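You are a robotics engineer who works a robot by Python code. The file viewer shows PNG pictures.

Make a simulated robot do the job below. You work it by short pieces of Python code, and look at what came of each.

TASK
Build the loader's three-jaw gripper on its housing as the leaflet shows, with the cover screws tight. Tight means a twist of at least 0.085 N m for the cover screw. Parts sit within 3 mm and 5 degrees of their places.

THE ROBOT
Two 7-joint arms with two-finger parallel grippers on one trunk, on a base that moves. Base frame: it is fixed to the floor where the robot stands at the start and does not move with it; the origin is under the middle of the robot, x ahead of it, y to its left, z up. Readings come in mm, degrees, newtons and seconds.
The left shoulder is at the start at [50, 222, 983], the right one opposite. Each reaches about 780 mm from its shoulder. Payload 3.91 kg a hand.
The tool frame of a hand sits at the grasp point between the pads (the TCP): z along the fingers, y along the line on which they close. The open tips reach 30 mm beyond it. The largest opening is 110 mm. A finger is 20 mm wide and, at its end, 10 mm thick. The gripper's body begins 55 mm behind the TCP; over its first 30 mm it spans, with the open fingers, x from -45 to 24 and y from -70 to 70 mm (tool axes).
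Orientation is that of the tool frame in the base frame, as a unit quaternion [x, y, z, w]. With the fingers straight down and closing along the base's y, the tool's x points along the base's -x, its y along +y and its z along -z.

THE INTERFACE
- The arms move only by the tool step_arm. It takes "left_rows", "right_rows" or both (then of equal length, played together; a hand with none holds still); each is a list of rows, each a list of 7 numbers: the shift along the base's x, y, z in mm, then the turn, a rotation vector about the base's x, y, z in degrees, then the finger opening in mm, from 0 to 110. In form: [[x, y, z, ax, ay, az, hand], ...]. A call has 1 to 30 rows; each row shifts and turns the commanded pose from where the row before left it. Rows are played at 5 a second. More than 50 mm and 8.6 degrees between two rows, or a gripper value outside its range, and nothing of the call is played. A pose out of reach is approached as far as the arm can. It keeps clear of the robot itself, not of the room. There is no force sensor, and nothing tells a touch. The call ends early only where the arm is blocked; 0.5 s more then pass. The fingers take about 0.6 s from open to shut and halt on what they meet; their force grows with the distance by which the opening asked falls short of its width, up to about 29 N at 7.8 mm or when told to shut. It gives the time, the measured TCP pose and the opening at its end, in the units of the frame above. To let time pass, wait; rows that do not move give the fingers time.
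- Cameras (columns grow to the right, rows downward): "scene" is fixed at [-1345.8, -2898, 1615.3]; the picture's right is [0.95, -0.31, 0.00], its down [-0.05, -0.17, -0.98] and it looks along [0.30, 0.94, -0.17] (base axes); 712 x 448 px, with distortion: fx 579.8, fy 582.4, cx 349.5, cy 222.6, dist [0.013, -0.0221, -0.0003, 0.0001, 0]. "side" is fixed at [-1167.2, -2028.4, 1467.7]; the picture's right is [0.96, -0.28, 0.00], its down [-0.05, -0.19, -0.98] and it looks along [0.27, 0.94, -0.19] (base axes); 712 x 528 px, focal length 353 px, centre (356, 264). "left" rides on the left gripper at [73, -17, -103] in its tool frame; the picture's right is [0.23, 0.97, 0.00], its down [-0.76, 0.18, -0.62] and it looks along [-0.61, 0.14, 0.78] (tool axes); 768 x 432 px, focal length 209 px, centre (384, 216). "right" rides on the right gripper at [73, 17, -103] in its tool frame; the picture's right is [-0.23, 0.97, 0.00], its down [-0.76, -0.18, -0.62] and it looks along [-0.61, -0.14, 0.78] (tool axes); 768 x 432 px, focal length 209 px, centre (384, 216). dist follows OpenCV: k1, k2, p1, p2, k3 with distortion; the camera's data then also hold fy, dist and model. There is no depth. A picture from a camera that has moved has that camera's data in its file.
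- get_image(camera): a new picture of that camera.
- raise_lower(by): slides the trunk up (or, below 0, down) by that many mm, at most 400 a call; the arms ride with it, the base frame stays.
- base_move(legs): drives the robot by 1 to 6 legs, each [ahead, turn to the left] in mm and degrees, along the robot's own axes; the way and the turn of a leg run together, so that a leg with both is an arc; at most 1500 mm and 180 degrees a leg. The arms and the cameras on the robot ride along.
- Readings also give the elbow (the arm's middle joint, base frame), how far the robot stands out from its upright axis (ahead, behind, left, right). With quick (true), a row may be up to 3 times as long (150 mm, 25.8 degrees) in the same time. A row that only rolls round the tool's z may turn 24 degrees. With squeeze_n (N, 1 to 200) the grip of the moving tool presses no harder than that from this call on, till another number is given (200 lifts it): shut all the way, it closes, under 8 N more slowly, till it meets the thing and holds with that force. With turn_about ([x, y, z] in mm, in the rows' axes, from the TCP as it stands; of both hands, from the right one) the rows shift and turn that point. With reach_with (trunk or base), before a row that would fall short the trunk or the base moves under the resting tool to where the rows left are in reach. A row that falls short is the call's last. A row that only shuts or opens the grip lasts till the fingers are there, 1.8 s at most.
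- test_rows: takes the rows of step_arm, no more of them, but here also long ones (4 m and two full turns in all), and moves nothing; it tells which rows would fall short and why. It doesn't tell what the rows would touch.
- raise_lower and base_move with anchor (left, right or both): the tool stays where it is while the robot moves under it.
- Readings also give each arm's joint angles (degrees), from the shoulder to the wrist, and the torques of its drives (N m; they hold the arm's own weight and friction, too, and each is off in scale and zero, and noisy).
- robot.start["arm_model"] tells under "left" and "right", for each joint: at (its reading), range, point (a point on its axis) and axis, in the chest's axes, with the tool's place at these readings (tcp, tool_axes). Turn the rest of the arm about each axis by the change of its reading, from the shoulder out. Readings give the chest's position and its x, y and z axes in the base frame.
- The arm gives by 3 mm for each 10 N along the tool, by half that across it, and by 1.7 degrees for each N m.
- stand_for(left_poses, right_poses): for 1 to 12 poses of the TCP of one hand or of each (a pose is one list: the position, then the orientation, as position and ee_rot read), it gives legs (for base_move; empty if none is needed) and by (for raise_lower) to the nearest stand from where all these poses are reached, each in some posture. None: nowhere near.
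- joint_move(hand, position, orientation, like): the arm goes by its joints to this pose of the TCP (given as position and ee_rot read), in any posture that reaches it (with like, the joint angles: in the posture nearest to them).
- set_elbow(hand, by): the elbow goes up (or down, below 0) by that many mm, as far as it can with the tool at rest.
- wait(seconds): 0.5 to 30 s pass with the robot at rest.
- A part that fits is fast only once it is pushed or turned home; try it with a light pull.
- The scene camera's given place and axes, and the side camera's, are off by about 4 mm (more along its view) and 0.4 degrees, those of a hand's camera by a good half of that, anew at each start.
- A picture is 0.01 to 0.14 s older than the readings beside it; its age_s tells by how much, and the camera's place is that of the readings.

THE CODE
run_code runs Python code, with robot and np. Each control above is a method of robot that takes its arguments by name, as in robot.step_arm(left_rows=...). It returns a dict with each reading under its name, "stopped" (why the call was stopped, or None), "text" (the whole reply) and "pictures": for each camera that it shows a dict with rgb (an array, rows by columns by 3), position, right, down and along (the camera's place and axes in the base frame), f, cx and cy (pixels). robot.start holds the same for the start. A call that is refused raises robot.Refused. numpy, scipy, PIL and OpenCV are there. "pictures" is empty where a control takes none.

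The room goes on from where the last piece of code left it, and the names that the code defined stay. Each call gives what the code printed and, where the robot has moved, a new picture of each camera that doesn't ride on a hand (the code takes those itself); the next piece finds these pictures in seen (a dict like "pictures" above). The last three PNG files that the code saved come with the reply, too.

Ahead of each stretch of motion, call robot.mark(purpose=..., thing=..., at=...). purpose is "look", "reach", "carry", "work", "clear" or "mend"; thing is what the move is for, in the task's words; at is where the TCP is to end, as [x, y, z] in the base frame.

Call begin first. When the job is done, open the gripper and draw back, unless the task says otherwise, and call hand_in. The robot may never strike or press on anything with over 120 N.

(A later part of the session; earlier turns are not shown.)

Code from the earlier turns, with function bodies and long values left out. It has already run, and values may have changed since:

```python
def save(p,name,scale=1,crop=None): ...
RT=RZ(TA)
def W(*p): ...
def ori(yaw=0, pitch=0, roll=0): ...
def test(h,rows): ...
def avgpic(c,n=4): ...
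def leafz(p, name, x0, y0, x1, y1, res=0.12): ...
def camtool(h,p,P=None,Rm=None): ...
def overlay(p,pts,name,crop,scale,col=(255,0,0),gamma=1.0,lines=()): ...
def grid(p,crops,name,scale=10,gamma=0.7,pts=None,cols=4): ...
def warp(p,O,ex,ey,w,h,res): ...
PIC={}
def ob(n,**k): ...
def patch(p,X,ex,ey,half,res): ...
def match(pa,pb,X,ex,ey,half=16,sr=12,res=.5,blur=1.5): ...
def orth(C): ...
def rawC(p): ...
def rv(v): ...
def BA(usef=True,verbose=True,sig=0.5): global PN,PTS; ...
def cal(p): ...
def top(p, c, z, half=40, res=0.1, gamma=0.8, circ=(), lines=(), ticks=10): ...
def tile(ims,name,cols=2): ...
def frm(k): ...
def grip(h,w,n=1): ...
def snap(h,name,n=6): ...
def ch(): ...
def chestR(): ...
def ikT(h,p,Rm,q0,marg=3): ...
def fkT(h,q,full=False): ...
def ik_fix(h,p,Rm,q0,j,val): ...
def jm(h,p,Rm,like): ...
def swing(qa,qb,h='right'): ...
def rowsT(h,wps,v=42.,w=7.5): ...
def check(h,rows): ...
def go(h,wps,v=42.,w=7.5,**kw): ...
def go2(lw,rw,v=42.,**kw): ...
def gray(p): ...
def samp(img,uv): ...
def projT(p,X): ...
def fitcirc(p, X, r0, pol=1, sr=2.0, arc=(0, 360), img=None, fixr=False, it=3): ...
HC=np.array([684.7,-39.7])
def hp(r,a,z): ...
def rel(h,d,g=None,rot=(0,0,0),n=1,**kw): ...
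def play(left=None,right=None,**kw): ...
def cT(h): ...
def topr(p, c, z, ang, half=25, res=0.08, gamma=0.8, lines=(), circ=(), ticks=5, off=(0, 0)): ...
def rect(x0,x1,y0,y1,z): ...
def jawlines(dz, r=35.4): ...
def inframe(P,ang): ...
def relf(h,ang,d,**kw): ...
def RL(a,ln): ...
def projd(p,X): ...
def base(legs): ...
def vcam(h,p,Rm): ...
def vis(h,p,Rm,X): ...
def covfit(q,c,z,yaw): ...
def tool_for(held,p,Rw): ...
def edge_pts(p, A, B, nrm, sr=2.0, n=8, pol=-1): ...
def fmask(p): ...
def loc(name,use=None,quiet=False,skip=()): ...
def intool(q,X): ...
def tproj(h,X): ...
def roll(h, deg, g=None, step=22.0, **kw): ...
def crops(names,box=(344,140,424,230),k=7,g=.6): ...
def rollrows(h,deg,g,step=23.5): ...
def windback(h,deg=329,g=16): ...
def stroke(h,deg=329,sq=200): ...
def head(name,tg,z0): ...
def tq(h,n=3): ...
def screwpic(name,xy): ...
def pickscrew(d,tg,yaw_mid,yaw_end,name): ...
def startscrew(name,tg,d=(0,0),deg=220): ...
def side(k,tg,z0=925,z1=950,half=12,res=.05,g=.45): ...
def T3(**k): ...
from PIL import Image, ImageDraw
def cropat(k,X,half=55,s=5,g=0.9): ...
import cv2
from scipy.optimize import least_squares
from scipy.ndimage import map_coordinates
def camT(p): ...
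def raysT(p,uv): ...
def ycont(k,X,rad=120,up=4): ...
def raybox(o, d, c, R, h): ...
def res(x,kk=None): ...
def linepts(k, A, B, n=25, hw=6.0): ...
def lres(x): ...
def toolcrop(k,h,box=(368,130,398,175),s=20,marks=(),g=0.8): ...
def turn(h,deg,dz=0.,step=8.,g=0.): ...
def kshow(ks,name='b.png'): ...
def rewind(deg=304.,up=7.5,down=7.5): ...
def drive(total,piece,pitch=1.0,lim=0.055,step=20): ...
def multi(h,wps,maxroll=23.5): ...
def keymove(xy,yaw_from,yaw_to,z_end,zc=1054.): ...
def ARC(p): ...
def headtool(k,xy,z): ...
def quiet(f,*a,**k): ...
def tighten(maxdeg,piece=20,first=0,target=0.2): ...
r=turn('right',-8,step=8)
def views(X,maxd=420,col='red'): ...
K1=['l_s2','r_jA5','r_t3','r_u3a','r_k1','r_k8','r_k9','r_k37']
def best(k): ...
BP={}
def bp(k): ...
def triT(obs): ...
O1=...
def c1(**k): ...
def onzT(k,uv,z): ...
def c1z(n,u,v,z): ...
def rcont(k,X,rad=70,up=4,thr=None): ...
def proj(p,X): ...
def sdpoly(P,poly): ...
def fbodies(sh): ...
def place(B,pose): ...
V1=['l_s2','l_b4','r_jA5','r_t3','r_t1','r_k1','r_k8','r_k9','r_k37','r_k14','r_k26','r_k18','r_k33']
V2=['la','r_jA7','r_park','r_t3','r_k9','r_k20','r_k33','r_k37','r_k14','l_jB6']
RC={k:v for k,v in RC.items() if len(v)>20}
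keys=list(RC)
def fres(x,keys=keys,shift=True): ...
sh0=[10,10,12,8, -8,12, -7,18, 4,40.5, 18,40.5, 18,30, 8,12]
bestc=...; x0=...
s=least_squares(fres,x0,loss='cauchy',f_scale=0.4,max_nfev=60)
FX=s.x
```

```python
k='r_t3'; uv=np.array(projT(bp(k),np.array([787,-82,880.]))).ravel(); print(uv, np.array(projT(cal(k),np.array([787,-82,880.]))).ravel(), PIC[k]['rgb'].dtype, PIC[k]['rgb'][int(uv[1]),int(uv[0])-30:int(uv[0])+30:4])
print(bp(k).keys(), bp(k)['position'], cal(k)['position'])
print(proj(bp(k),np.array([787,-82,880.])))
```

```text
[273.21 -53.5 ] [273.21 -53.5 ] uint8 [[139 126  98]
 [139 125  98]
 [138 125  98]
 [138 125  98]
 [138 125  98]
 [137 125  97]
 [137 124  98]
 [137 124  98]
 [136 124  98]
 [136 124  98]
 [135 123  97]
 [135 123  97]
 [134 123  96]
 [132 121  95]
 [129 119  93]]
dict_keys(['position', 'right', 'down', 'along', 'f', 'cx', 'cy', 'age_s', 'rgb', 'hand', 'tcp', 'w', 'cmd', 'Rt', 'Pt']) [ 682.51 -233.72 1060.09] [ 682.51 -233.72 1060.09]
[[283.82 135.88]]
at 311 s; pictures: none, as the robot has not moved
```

```python
import types,dis
def names(co):
    s=set(i.argval for i in dis.get_instructions(co) if i.opname=='LOAD_GLOBAL')
    for c_ in co.co_consts:
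        if isinstance(c_,types.CodeType): s|=names(c_)
    return s
new={'proj','place','res','C','L','s','p','r','f','c','d','best','turn','drive','quiet','views','sh','keys','x0','y0','ks','obs','X','o','mk','ims','rewind','multi','lag','K1','K2','RC','V1','V2','SCR','KT','BP','bp','c1','k','t','z','S','i','n','a2','uv','O1','FX','ARC','camT','raysT','triT','onzT','sdpoly','cropat','tighten','linepts','lres','s2','raybox','ycont','Rot'}
for n_,f_ in list(globals().items()):
    if isinstance(f_,types.FunctionType) and f_.__code__.co_filename.startswith('code'):
        no=int(''.join(ch for ch in f_.__code__.co_filename if ch.isdigit()))
        if no<91:
            x=names(f_.__code__)&new
            if x: print(n_,f_.__code__.co_filename,x)
dis.dis(projT)
```

```text
fk code5 {'Rot'}
ik code5 {'Rot'}
RZ code5 {'Rot'}
RY code5 {'Rot'}
RX code5 {'Rot'}
warp code15 {'proj'}
pose code9 {'Rot'}
mkrows code9 {'Rot'}
show code9 {'Rot'}
play code38 {'Rot'}
overlay code13 {'proj'}
snap code19 {'Rot'}
rv code17 {'Rot'}
ik_fix code26 {'Rot'}
jm code28 {'Rot'}
check code32 {'Rot'}
projT code33 {'proj'}
  7           RESUME                   0

  8           LOAD_GLOBAL              0 (np)
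              LOAD_ATTR                3 (asarray + NULL|self)
              LOAD_FAST                1 (X)
              LOAD_GLOBAL              4 (float)
              CALL                     2
              STORE_FAST               1 (X)
              LOAD_GLOBAL              7 (proj + NULL)
              LOAD_FAST_LOAD_FAST      1 (p, X)
              LOAD_ATTR                9 (reshape + NULL|self)
              LOAD_CONST               1 (-1)
              LOAD_CONST               2 (3)
              CALL                     2
              LOAD_GLOBAL             10 (RT)
              LOAD_ATTR               12 (T)
              BINARY_OP                4 (@)
              CALL                     2
              LOAD_ATTR                9 (reshape + NULL|self)
              LOAD_FAST                1 (X)
              LOAD_ATTR               14 (shape)
              LOAD_CONST               0 (None)
              LOAD_CONST               1 (-1)
              BINARY_SLICE
              LOAD_CONST               3 ((2,))
              BINARY_OP                0 (+)
              CALL                     1
              RETURN_VALUE
at 311 s; pictures: none, as the robot has not moved
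```

```python
def proj(p,X):
    X=np.asarray(X,float); M=np.array([p['right'],p['down'],p['along']],float)
    Y=(X-np.array(p['position'],float))@M.T
    z=np.maximum(Y[...,2],1e-3)
    return np.stack([p['f']*Y[...,0]/z+p['cx'],p['f']*Y[...,1]/z+p['cy']],-1)
pj=lambda p,X: projT(p,np.atleast_2d(X))
print(projT(cal('r_k1'),np.array([914.3,-240.3,940.])),'(was 421.71 142.03)'); _=loc('r_k5')
BP.clear()
RC={}
for k in V1: RC[(1,k)]=rcont(k,[787,-82,880],rad=55)
for k in V2: RC[(2,k)]=rcont(k,[958,-8,880],rad=65)
print({k:len(v) for k,v in RC.items()})
RC={k:v for k,v in RC.items() if len(v)>20}
keys=list(RC)
def fres(x,shift=True):
    sh=x[6:22]; box,pri=fbodies(sh); out=[]
    for i,(j,k) in enumerate(keys):
        pose=x[:3] if j==1 else x[3:6]; p=bp(k); P=RC[(j,k)]+(x[22+2*i:24+2*i] if shift else 0)
        d=np.minimum(sdpoly(P,pj(p,place(box,pose))),sdpoly(P,pj(p,place(pri,pose))))
        out.append(d)
    if shift: out.append(x[22:]*1.5)
    return np.concatenate(out)
bestc=None
for a2 in (60,90,120,150,180):
    x0=np.r_[787,-87.6,81,958,-8,a2,sh0,np.zeros(2*len(keys))]
    f=lambda y:fres(np.r_[x0[:3],y,x0[6:]])
    s=least_squares(f,x0[3:6],loss='soft_l1',f_scale=1.); print(a2,np.round(s.x,1),round(s.cost))
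    if bestc is None or s.cost<bestc[0]: bestc=(s.cost,s.x)
x0[3:6]=bestc[1]
s=least_squares(fres,x0,loss='soft_l1',f_scale=0.4,max_nfev=25)
s=least_squares(fres,s.x,loss='cauchy',f_scale=0.3,max_nfev=25)
FX=s.x; print(np.round(FX[:22],2)); print(np.round(FX[22:],1)); print(np.percentile(abs(s.fun),[50,80,95]))
```

```text
[420.66 142.35] (was 421.71 142.03)
loc r_k5 ['fR', 'fL', 'sR', 'sL', 'pFL', 'pBL', 'pBR'] ['fF', 'fLs', 'fRs', 'sLb', 'sLf', 'sLo', 'sRb', 'sRf', 'sRo'] shift [ 0.07 -0.48 -0.45] rms 0.67 TCP [ 703.37  -72.46 1043.33] minus cmd [ 0.17 -1.06 -1.17]
{(1, 'l_s2'): 117, (1, 'l_b4'): 82, (1, 'r_jA5'): 75, (1, 'r_t3'): 101, (1, 'r_t1'): 111, (1, 'r_k1'): 102, (1, 'r_k8'): 89, (1, 'r_k9'): 100, (1, 'r_k37'): 82, (1, 'r_k14'): 98, (1, 'r_k26'): 75, (1, 'r_k18'): 91, (1, 'r_k33'): 90, (2, 'la'): 114, (2, 'r_jA7'): 160, (2, 'r_park'): 122, (2, 'r_t3'): 178, (2, 'r_k9'): 138, (2, 'r_k20'): 117, (2, 'r_k33'): 184, (2, 'r_k37'): 185, (2, 'r_k14'): 144, (2, 'l_jB6'): 56}
60 [956.7  -6.9  87. ] 1061
90 [956.7  -6.9  87. ] 1061
120 [956.7  -6.9  87. ] 1061
150 [956.7  -6.9  87. ] 1061
180 [956.7  -6.9  87. ] 1061
[786.37 -88.24  81.25 956.26  -8.52  87.41   9.72   9.85  12.59   7.9   -9.8   12.95  -9.5   16.88   4.47  41.55  18.14  41.61  17.86  26.91  10.07
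  12.86]
[-0.1  0.  -0.1 -0.1  0.2  0.5  0.6 -0.7  0.1 -0.3  2.7  0.4  1.3  0.  -0.  -0.1  0.5  1.1  0.  -0.5  0.5  0.4  0.1 -0.4  0.6 -1.   0.3 -0.3 -1.1
  1.2 -2.1  3.7  0.8 -0.9  0.  -0.6 -2.1 -2.2  0.  -2.1  0.   2.   0.1 -1.1 -0.5 -0.5]
[0.1  0.21 0.54]
at 311 s; pictures: none, as the robot has not moved
```

```python
FSH=[10,10,12.8,8, -10,13, -9.6,17, 4.4,41.6, 18.1,41.6, 18,27, 10,13]
save(PIC['r_c1'],'a.png',2)
print(camT(cal('r_c1'))[0])
tile([cropat('r_c1',[1060,390,885],half=45,s=10)],'b.png',1)
am=robot.start['arm_model']; print(am['right'] if not isinstance(am['right'],dict) else {k:v for k,v in am['right'].items()})
print({k:v for k,v in r.items() if k in('stands out','chest position','trunk travel left (down, up)','robot x, y, heading','right_elbow','left_elbow')})
```

```text
[1069.74 -279.77 1106.63]
{'at': [2.15, 146.11, 32.96, 83.52, -29.64, 115.16, -154.64], 'range': [[-66.0, 170.0], [-23.0, 147.0], [-147.0, 147.0], [2.0, 144.0], [-164.0, 164.0], [-115.0, 115.0], [-172.0, 172.0]], 'point': [[50.0, -157.8, 0.0], [50.0, -222.2, 0.0], [47.2, -272.0, 74.1], [57.3, -379.2, 253.6], [130.2, -355.7, 308.5], [290.5, -280.2, 392.0], [290.5, -280.2, 337.0]], 'axis': [[0.0, -1.0, 0.0], [-0.9993, 0.0, -0.0375], [-0.0311, -0.5576, 0.8295], [-0.5611, 0.6965, 0.4472], [0.8183, 0.3858, 0.426], [-0.4263, 0.9046, -0.0003], [0.001, 0.0002, -1.0]], 'slides': [False, False, False, False, False, False, False], 'tcp': [290.7, -280.1, 202.0], 'tool_axes': [[-0.9999970800128773, 0.0022000935315875146, -0.0009997770609831672], [0.0021998935324695195, 0.9999975600107601, 0.00020109940715154479], [0.001000217059042781, 0.00019889941685360228, -0.9999994800022933]]}
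{'left_elbow': [659.2, 406.5, 1171.4], 'right_elbow': [672.3, -385.1, 1184.7], 'trunk travel left (down, up)': [-365.0, 117.0], 'robot x, y, heading': [388.3, -28.8, -7.6], 'stands out': [386.0, 293.0, 530.0, 372.0], 'chest position': [387.3, -29.4, 1126.7]}
at 311 s; pictures: a.png, b.png
```

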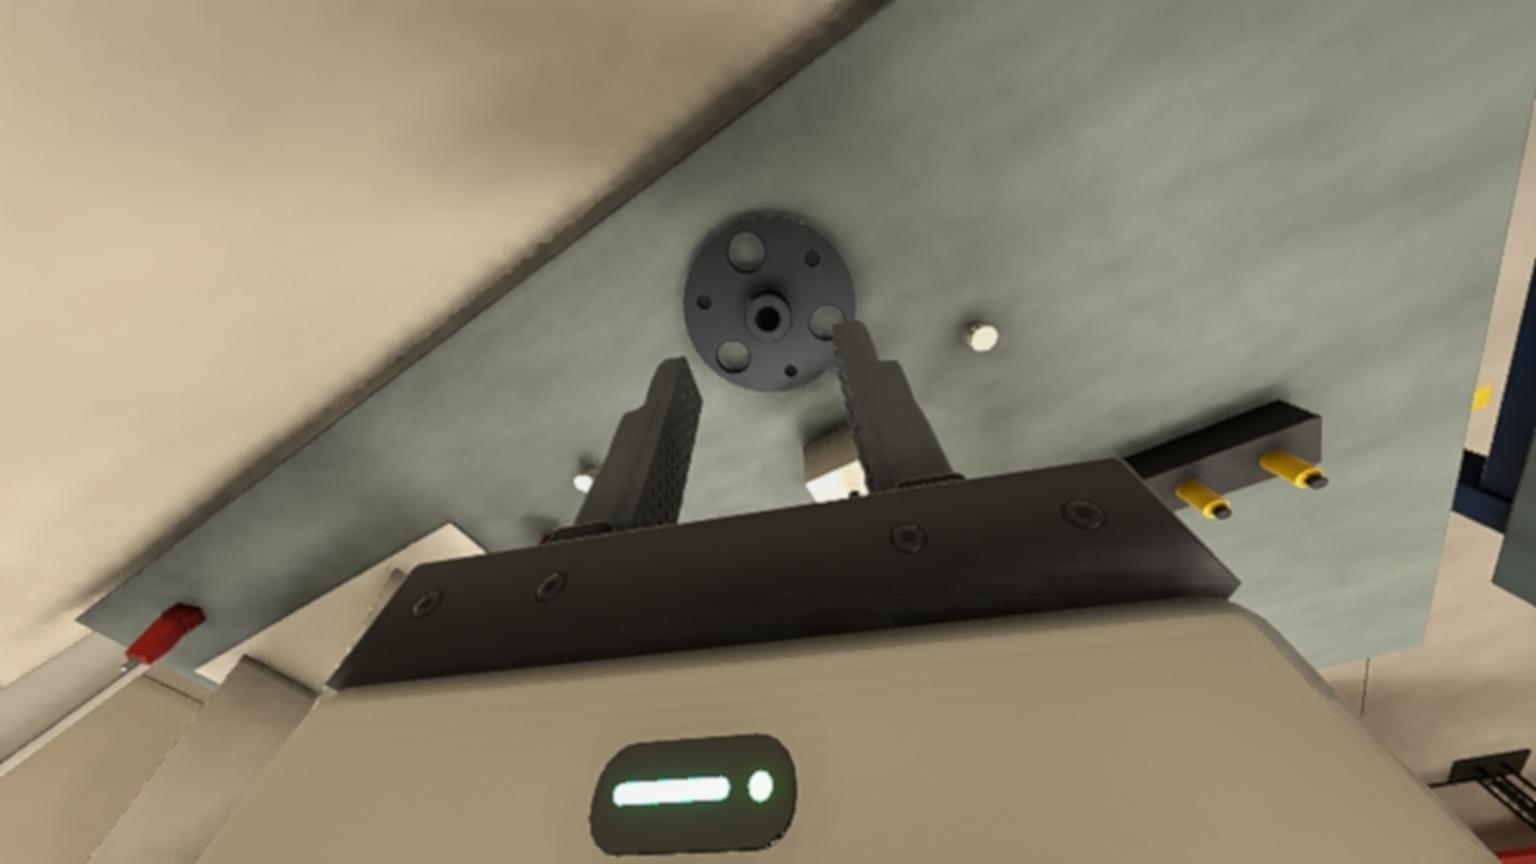

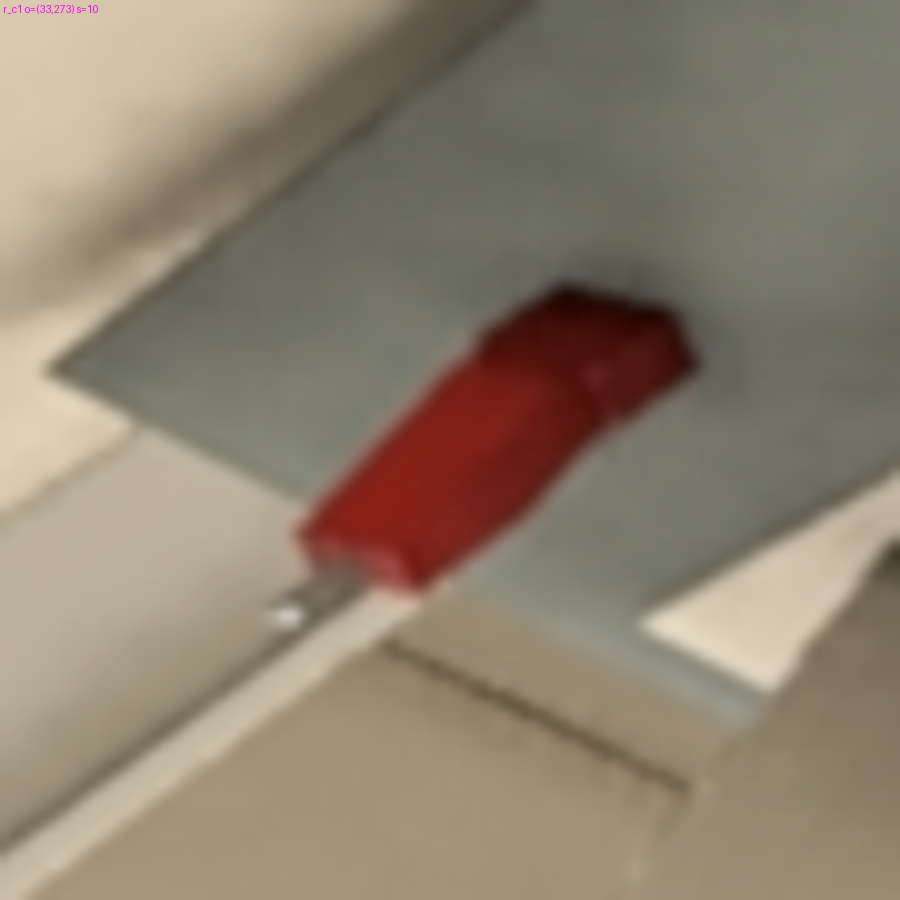

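```python
def ffit(obs,pose0,free=(0,1,2),fs=0.4):
    box,pri=fbodies(FSH); pose0=np.array(pose0,float)
    def f(y):
        po=pose0.copy(); po[list(free)]=y
        return np.concatenate([np.minimum(sdpoly(P,pj(p,place(box,po))),sdpoly(P,pj(p,place(pri,po)))) for p,P in obs])
    s=least_squares(f,pose0[list(free)],loss='soft_l1',f_scale=1.); s=least_squares(f,s.x,loss='cauchy',f_scale=fs)
    po=pose0.copy(); po[list(free)]=s.x
    return po,s.cost,np.round(np.percentile(abs(s.fun),[50,80,95]),2)
P3=rcont('r_c1',[1060,390,880],rad=50); print(len(P3))
for a in range(0,360,45): print(a,*[np.round(v,1) for v in ffit([(cal('r_c1'),P3)],[1060,390,a])])
for nm,(u,v),z in [('bench corner',(77,620),857.6),('plate corner L',(194,672),860),('plate corner R',(448,523),860),('strut L',(246,654),860),('strut R',(398,567),860)]:
    print(nm,np.round(onzT('r_c1',(u/2-.25,v/2-.25),z)))
```

```text
90
0 [1062.1  389.8   63.8] 15.8 [0.8 4.2 5.4]
45 [1062.   389.6  123.2] 1.1 [0.1 0.2 0.4]
90 [1062.1  389.8   63.8] 15.8 [0.8 4.2 5.4]
135 [1062.   389.6  123.2] 1.1 [0.1 0.2 0.4]
180 [1062.   389.6  123.2] 1.1 [0.1 0.2 0.4]
225 [1062.3  389.8  241.7] 4.2 [0.2 0.6 0.9]
270 [1062.3  389.8  241.7] 4.2 [0.2 0.6 0.9]
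315 [1062.3  389.8  241.7] 4.2 [0.2 0.6 0.9]
bench corner [1114.  516.  858.]
plate corner L [1010.  496.  860.]
plate corner R [1012.   64.  860.]
strut L [999. 407. 860.]
strut R [1001.  146.  860.]
at 311 s; pictures: none, as the robot has not moved
```

```python
def uvec(a): return np.array([np.cos(np.radians(a)),np.sin(np.radians(a)),0.])
robot.mark(purpose="clear",thing="hex key",at=list(W(913.5,-238.2,1016)))
play(right=[[0,0,0,0,0,0,36.]])
F1=np.array([786.4,-88.2,81.3]); G1=np.array([F1[0],F1[1],901.8])+4*uvec(F1[2])
go('right',[(np.array([913.5,-238.2,1016.]),None,36.)])
robot.mark(purpose="reach",thing="red finger",at=list(W(*G1)))
go('right',[(np.array([860,-175,1016.]),ori(-94),36.),(np.array([G1[0],G1[1]+0.6,950.]),ori(F1[2]-180),36.)])
snap('right','r_f1'); p=loc('r_f1'); save(PIC['r_f1'],'a.png',2)
P=rcont('r_f1',[787,-82,880],rad=55); print(len(P)); print(ffit([(p,P)],F1))
```

```text
right T [ 914.1 -239.7  958.8] yaw,pitch,roll [-90.5   0.2   0.2] w 36.0 q [ 98.  43. -97.  79. -85.  90. -54.] t 311.7
   meas-cmd [ 0.6 -1.5 -2.7] rot [-0.2 -0.2 -0.5]
right T [ 914.  -238.9 1014.9] yaw,pitch,roll [-90.5   0.2   0.2] w 36.0 q [104.  42. -96.  77. -81.  95. -55.] t 312.5
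   meas-cmd [ 0.5 -0.7 -1.1] rot [-0.2 -0.2 -0.5]
right T [787.1 -84.3 949.7] yaw,pitch,roll [-99.2  -0.1   0.1] w 36.0 q [ 99.  35. -98. 110. -84.  85.  -6.] t 314.4
   meas-cmd [ 0.1 -0.6 -0.3] rot [ 0.1 -0.1 -0.5]
r_f1 cam-tcp [785.84 -83.7  948.6 ] ypr [-99.26  -0.11  -0.06] minus cmd [-1.2 -0.1 -1.4]
loc r_f1 ['sL', 'pFL'] ['sLb', 'sLf', 'sLo', 'sRb', 'sRf'] shift [ 2.6  -0.11 -0.08] rms 0.78 TCP [788.75 -83.94 948.51] minus cmd [ 1.74 -0.29 -1.49]
71
(array([785.6 , -86.98,  80.15]), np.float64(5.580595199839196), array([0.13, 0.38, 5.52]))
at 314 s; pictures: scene, side, a.png
```

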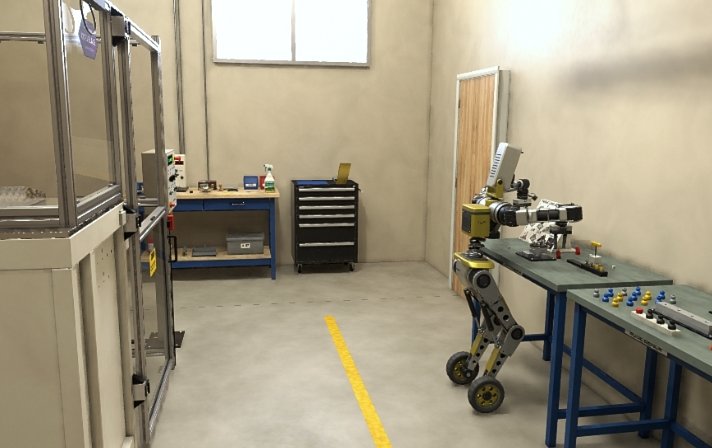

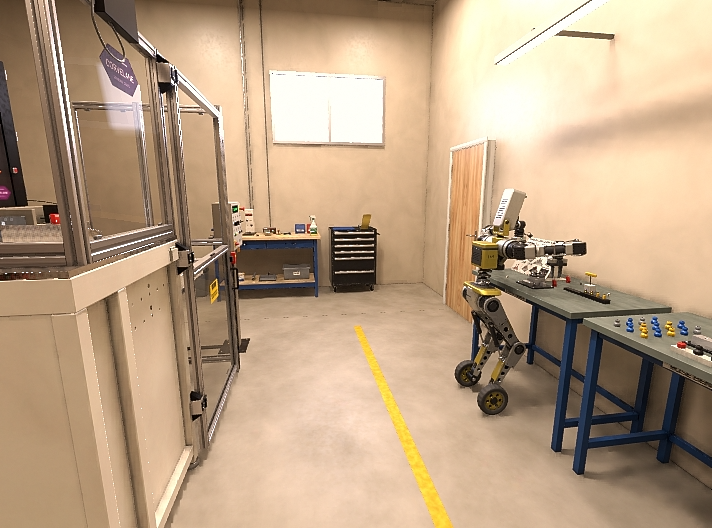

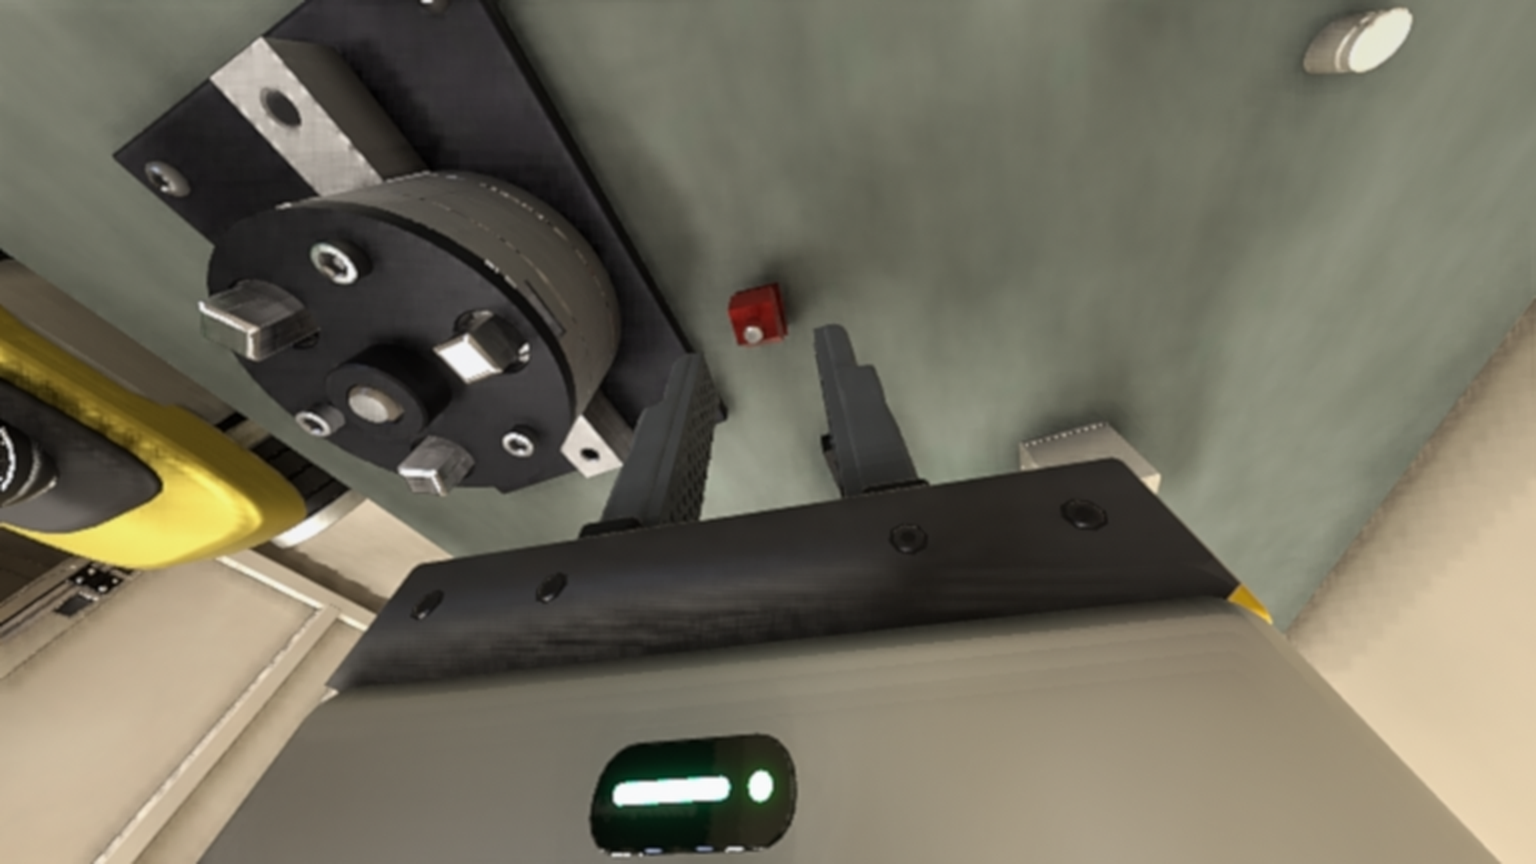

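```python
go('right',[(np.array([784.9,-82.8,935.]),ori(-99.3),34.),(np.array([784.9,-82.8,902.6]),None,34.)])
snap('right','r_f2'); p=cal('r_f2')
P=rcont('r_f2',[787,-82,880],rad=55); po,_,q=ffit([(p,P)],F1); print(len(P),po,q)
def totool(p,X): return np.array(p['Rt']).T@(W(*X)-p['Pt'])
print('base in tool',np.round(totool(p,[po[0],po[1],857.6]),2))
def fover(k,p,po,half=35,s=12,g=0.7,extra=()):
    box,pri=fbodies(FSH); z0=po[3] if len(po)>3 else 857.6
    c=projT(p,np.array([po[0],po[1],z0+20])); u0,v0=int(c[0])-half,int(c[1])-half
    im=Image.fromarray(PIC[k]['rgb'].astype(np.uint8)).crop((u0,v0,u0+2*half,v0+2*half)).resize((2*half*s,2*half*s),Image.BICUBIC)
    im=Image.fromarray(((np.array(im)/255.)**g*255).astype(np.uint8)); d=ImageDraw.Draw(im)
    for X in np.r_[place(box,po),place(pri,po),place(np.array([[11.3,0,50.5]]),po)]:
        u,v=(projT(p,X)+0.5-[u0,v0])*s; d.ellipse((u-2,v-2,u+2,v+2),fill=(0,255,255))
    for X in extra:
        u,v=(projT(p,np.array(X,float))+0.5-[u0,v0])*s; d.ellipse((u-2,v-2,u+2,v+2),fill=(0,255,0))
    return im
tile([fover('r_f2',p,po)],'a.png',1)
```

```text
right T [787.  -84.5 902. ] yaw,pitch,roll [-99.9  -0.1   0.1] w 34.0 q [  94.   35. -101.  110.  -90.   81.   -5.] t 315.3
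   meas-cmd [ 2.1 -1.7 -0.6] rot [ 0.1 -0.1 -0.6]
r_f2 cam-tcp [784.28 -83.75 900.95] ypr [-100.02   -0.11    0.06] minus cmd [-0.6 -0.9 -1.6]
57 [782.4  -88.04  79.83] [0.11 0.35 3.55]
base in tool [-4.64 -1.16 43.34]
at 315 s; pictures: scene, side, a.png
```

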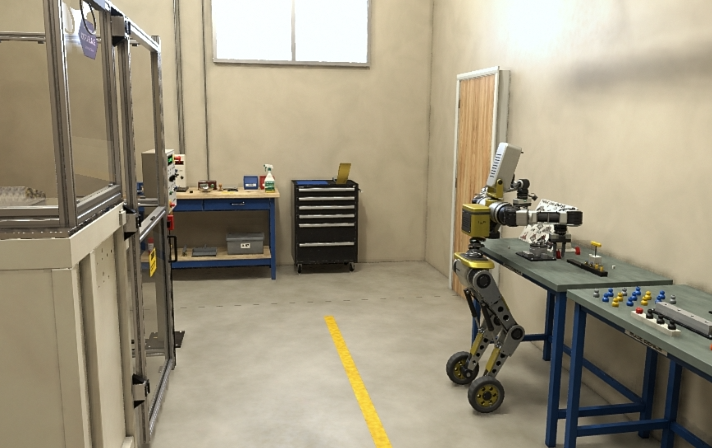

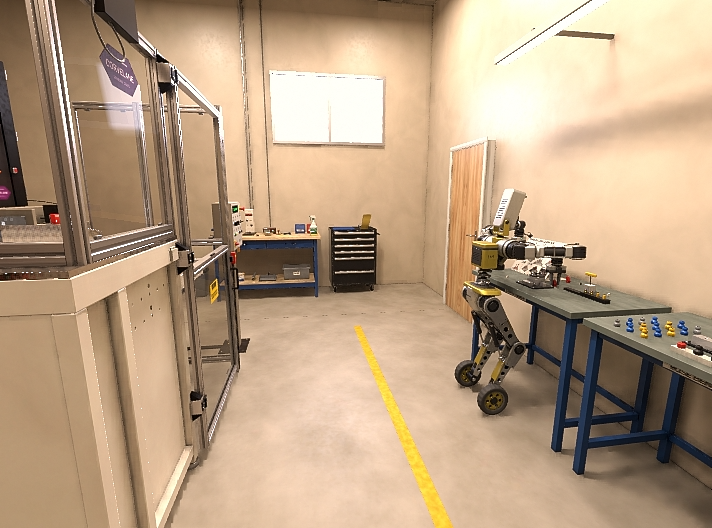

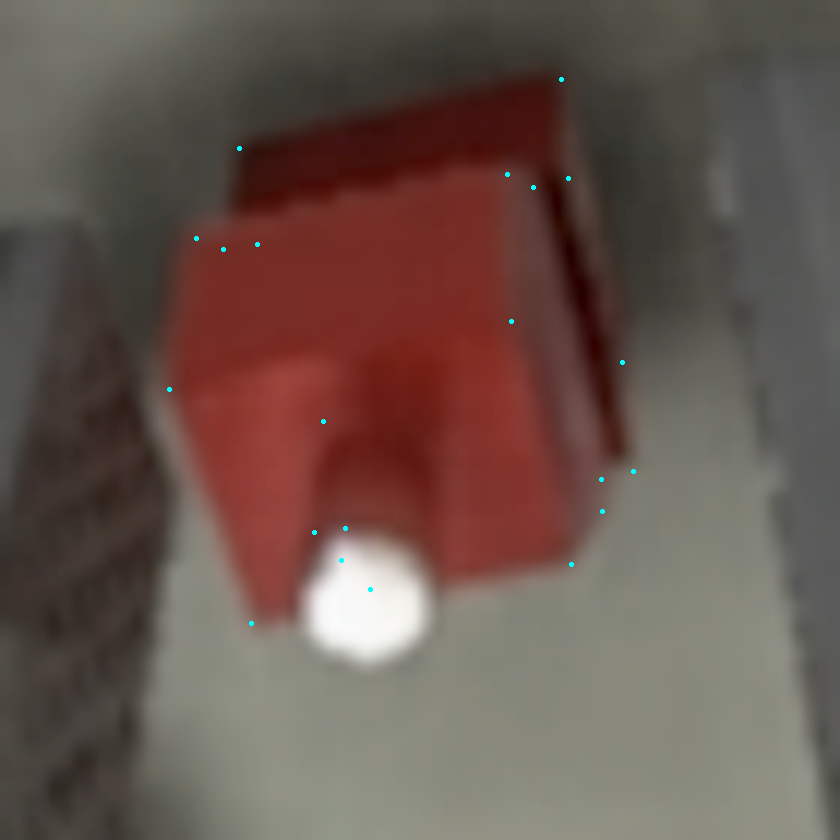

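```python
go('right',[(np.array([783.8,-82.9,903.8]),None,30.)])
play(right=[[0,0,0,0,0,0,0.]],squeeze_n=10)
play(right=[[0,0,0,0,0,0,0.]],squeeze_n=200)
snap('right','r_f3'); p=cal('r_f3')
P=rcont('r_f3',[787,-82,880],rad=55); print(len(P))
tile([fover('r_f3',p,po)],'a.png',1)
```

```text
right T [783.6 -83.8 902.7] yaw,pitch,roll [-99.9  -0.1   0.1] w 30.5 q [  94.   35. -101.  111.  -90.   81.   -4.] t 316.1
   meas-cmd [-0.2 -0.9 -1.1] rot [ 0.1 -0.1 -0.6]
right T [783.7 -83.8 902.8] yaw,pitch,roll [-99.9  -0.1   0.1] w 15.9 q [  94.   35. -101.  111.  -90.   81.   -4.] t 317.5
   meas-cmd [-0.1 -0.9 -1. ] rot [ 0.1 -0.1 -0.6]
right T [783.7 -83.8 902.8] yaw,pitch,roll [-99.9  -0.1   0.1] w 15.0 q [  94.   35. -101.  111.  -90.   81.   -4.] t 318.0
   meas-cmd [-0.1 -0.9 -1. ] rot [ 0.1 -0.1 -0.6]
r_f3 cam-tcp [784.74 -82.67 902.79] ypr [-100.     -0.1    -0.01] minus cmd [ 0.9  0.2 -1. ]
32
at 318 s; pictures: scene, side, a.png
```

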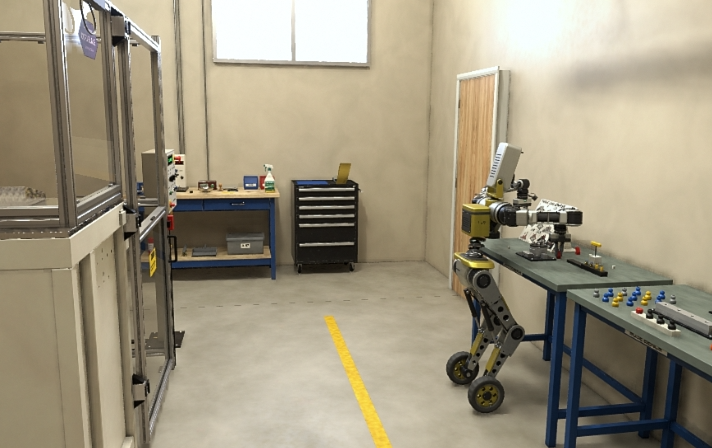

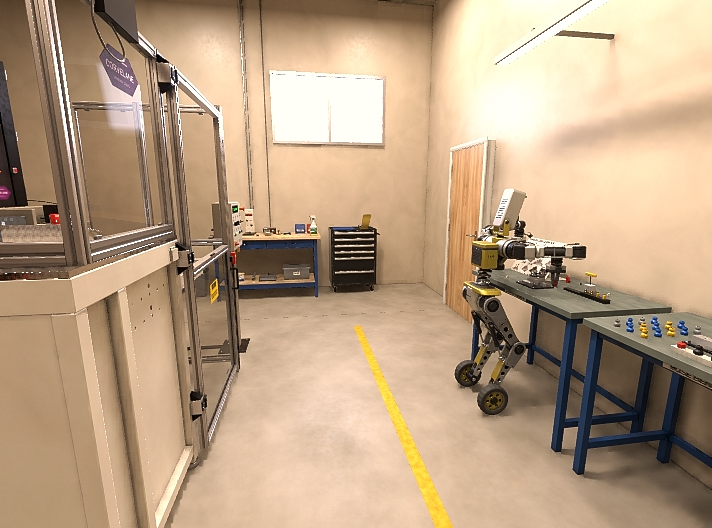

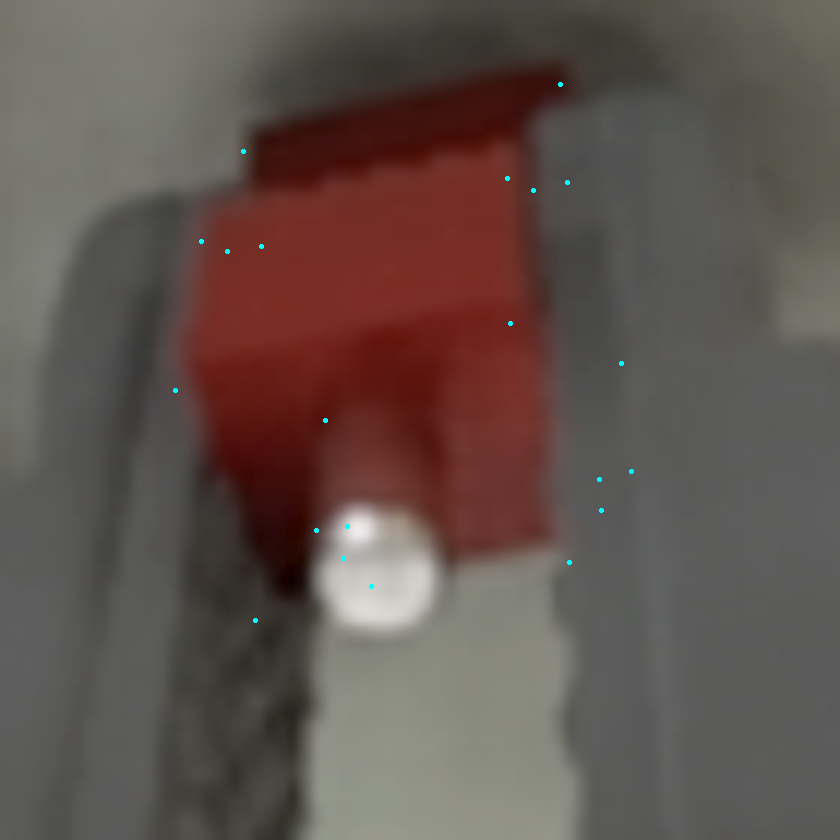

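```python
def heldfit(k,sgn,seedz=45.,x0=-4.6,pitch=0.,P=None):
    # finger in the tool frame; sgn=+1: lean toward tool +x (camera on the inner side)
    p=cal(k); Rt=np.array(p['Rt']); Pt=np.array(p['Pt']); box,pri=fbodies(FSH)
    def toT(B,y):
        x,z,yy,pt=y; c_,s_=np.cos(np.radians(pt)),np.sin(np.radians(pt))
        L_=np.c_[sgn*B[:,0],B[:,1],-B[:,2]]
        L_=np.c_[c_*L_[:,0]+s_*L_[:,2],L_[:,1],-s_*L_[:,0]+c_*L_[:,2]]+[x,yy,z]
        return (L_@Rt.T+Pt)@RT
    return p,toT
p,toT=heldfit('r_f3',1)
print(np.round(toT(np.zeros((1,3)),[-4.6,45.2,0,0]),1))
box,pri=fbodies(FSH)
P=rcont('r_f3',[787,-82,880],rad=55)
def hf(y): return np.minimum(sdpoly(P,pj(p,toT(box,y))),sdpoly(P,pj(p,toT(pri,y))))
for z in (44,45,46):
    s=least_squares(lambda y:hf([y[0],z,0,0]),[-4.6],loss='cauchy',f_scale=0.3); print(z,s.x,s.cost,np.round(s.fun,1))
# pin top
for k in ('r_f2','r_f3'):
    q=cal(k)
    c=fitcirc(q,np.array([784.4,-76.9,908.1]) if k=='r_f2' else np.array([785.5,-75.5,908.1]),3.,pol=-1,sr=1.2); print(k,c,np.round(totool(q,c[0]),2))
ims=[]
for k in ['r_k5','r_k15','r_k27','r_k14']:
    for ph in (0,120,-120):
        c=HC[:2]+35*uvec(ph)[:2] if len(HC)>=2 else None
        sq=[c+6*a*uvec(ph)[:2]+6*b*uvec(ph+90)[:2] for a,b in [(1,1),(1,-1),(-1,-1),(-1,1),(1,1)]]
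        im=top(bp(k),c,945.3,half=10,res=0.05,ticks=5); im=im if isinstance(im,Image.Image) else Image.fromarray(im)
        d=ImageDraw.Draw(im); d.line([((c[1]-q_[1]+10)/0.05,(c[0]-q_[0]+10)/0.05) for q_ in sq],fill=(0,255,0)); ims.append(im)
tile(ims,'a.png',3)
```

```text
[[784.9 -87.5 856.9]]
44 [-3.77] 3.1744962597831963 [ 0.4  0.4  0.3  0.3  0.4  1.   0.  -0.8 -1.6 -2.2 -2.9 -3.6 -4.3 -4.8 -5.5 -5.3 -4.2 -3.5 -2.7 -1.8 -0.8  0.1  0.2  0.1  0.1  0.2  0.2  0.2  0.1
  0.  -0.  -0.1]
45 [-4.47] 3.4448139466102305 [ 0.8  0.8  0.7  0.7  0.8  1.4  0.  -0.9 -1.6 -2.2 -2.9 -3.6 -4.3 -4.9 -5.5 -5.3 -4.2 -3.5 -2.7 -1.8 -0.8  0.1  0.1  0.1  0.1  0.2  0.2  0.2  0.1
  0.  -0.  -0.1]
46 [-5.17] 3.6317216649215 [ 1.2  1.1  1.1  1.1  1.2  1.8  0.  -0.9 -1.6 -2.2 -2.9 -3.6 -4.3 -4.9 -5.5 -5.3 -4.2 -3.5 -2.7 -1.8 -0.8  0.1  0.1  0.1  0.1  0.2  0.2  0.2  0.1
  0.  -0.  -0.1]
r_f2 (array([786.17, -77.97, 908.1 ]), np.float64(2.6764335339262804), 0.8125, 140.78631273598353) [ 5.68 -1.22 -7.54]
r_f3 (array([786.25, -76.68, 908.1 ]), np.float64(3.014685199888405), 0.75, 110.32429202161597) [ 6.45 -0.51 -5.93]
at 318 s; pictures: a.png
```

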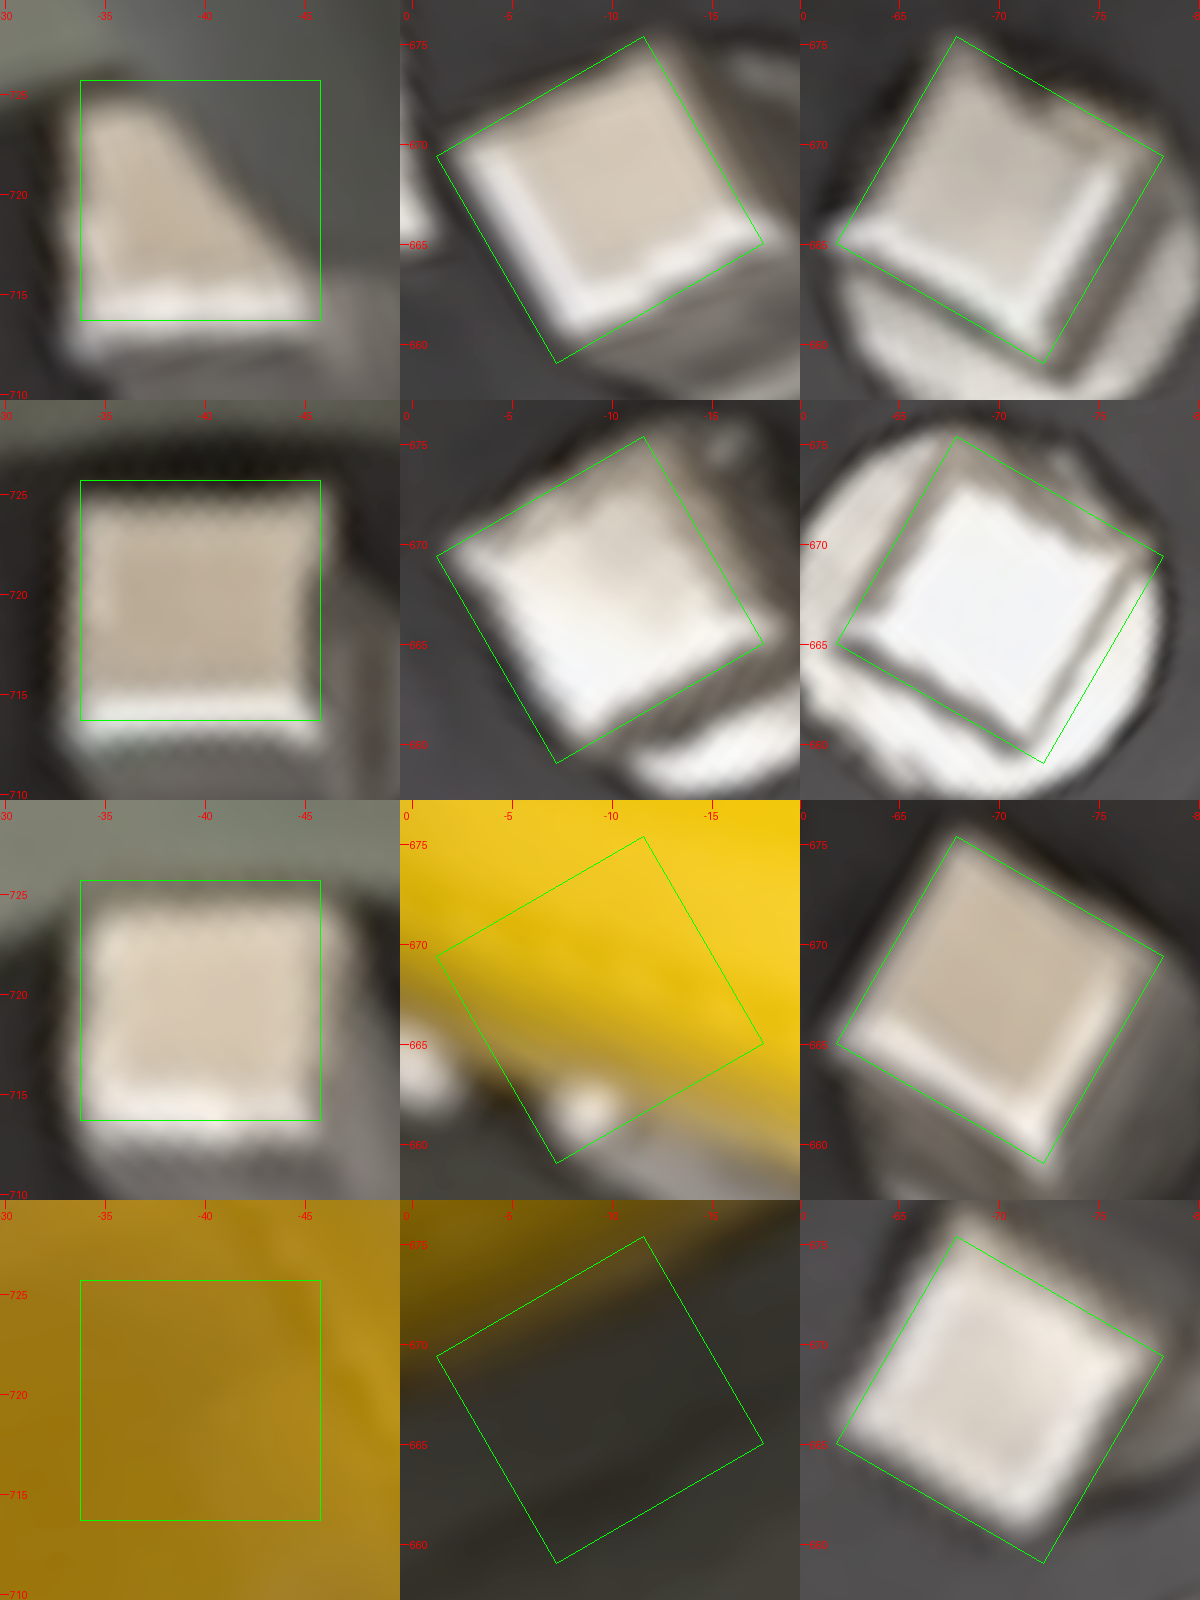

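```python
POST={ph:np.r_[np.array(HC[:2])+34.7*uvec(ph)[:2],945.3] for ph in (0,120,-120)}
T1=POST[-120]+4.1*uvec(60)+[-0.6,0.8,44.8+8.5]
robot.mark(purpose="carry",thing="red finger",at=list(W(T1[0],T1[1],980)))
go('right',[(np.array([783.8,-82.9,940.]),None,0.),(np.array([762,-80,1004.]),ori(-104),0.),(np.array([680,-67,1008.]),ori(-118),0.),(T1,ori(-119.4),0.)])
snap('right','r_f4'); p=loc('r_f4'); save(PIC['r_f4'],'a.png',2)
print('post in tool',np.round(totool(p,POST[-120]),2))
def sq(ph,z=945.3,h=6): return [POST[ph]*[1,1,0]+[0,0,z]+h*a*uvec(ph)+h*b*uvec(ph+90) for a,b in [(1,1),(1,-1),(-1,-1),(-1,1)]]
def hover(k,p,sgn,y,ph,half=40,s=11,g=0.6):
    _,toT=heldfit(k,sgn); q=cal(k); box,pri=fbodies(FSH)
    c=projT(q,toT(np.array([[0,0,8.]]),y))[0]; u0,v0=int(c[0])-half,int(c[1])-half
    im=Image.fromarray(PIC[k]['rgb'].astype(np.uint8)).crop((u0,v0,u0+2*half,v0+2*half)).resize((2*half*s,2*half*s),Image.BICUBIC)
    im=Image.fromarray(((np.array(im)/255.)**g*255).astype(np.uint8)); d=ImageDraw.Draw(im)
    for X in np.r_[toT(box,y),toT(pri,y),toT(np.array([[11.3,0,50.5]]),y)]:
        u,v=(projT(q,X)+0.5-[u0,v0])*s; d.ellipse((u-2,v-2,u+2,v+2),fill=(0,255,255))
    for X in sq(ph)+sq(ph,931):
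        u,v=(projT(p,np.array(X,float))+0.5-[u0,v0])*s; d.ellipse((u-2,v-2,u+2,v+2),fill=(0,255,0))
    return im
tile([hover('r_f4',p,1,[-4.1,44.8,0,0],-120)],'b.png',1)
```

```text
right T [668.2 -67.1 998.1] yaw,pitch,roll [-119.9   -0.3   -0. ] w 15.0 q [109.  35. -93. 132. -73.  85.  36.] t 319.7
   meas-cmd [-0.6 -1.7 -0.5] rot [ 0.2 -0.1 -0.5]
r_f4 cam-tcp [668.69 -65.72 997.92] ypr [-120.06   -0.22    0.04] minus cmd [-0.1 -0.3 -0.7]
loc r_f4 ['fL', 'sR', 'sL', 'pBR'] ['fF', 'fLs', 'sLb', 'sLf', 'sLo', 'sRb', 'sRo'] shift [ 2.14 -0.32 -0.49] rms 0.54 TCP [670.9  -66.07 997.42] minus cmd [ 2.1  -0.67 -1.18]
post in tool [-5.17 -1.28 52.09]
at 320 s; pictures: scene, side, a.png, b.png
```

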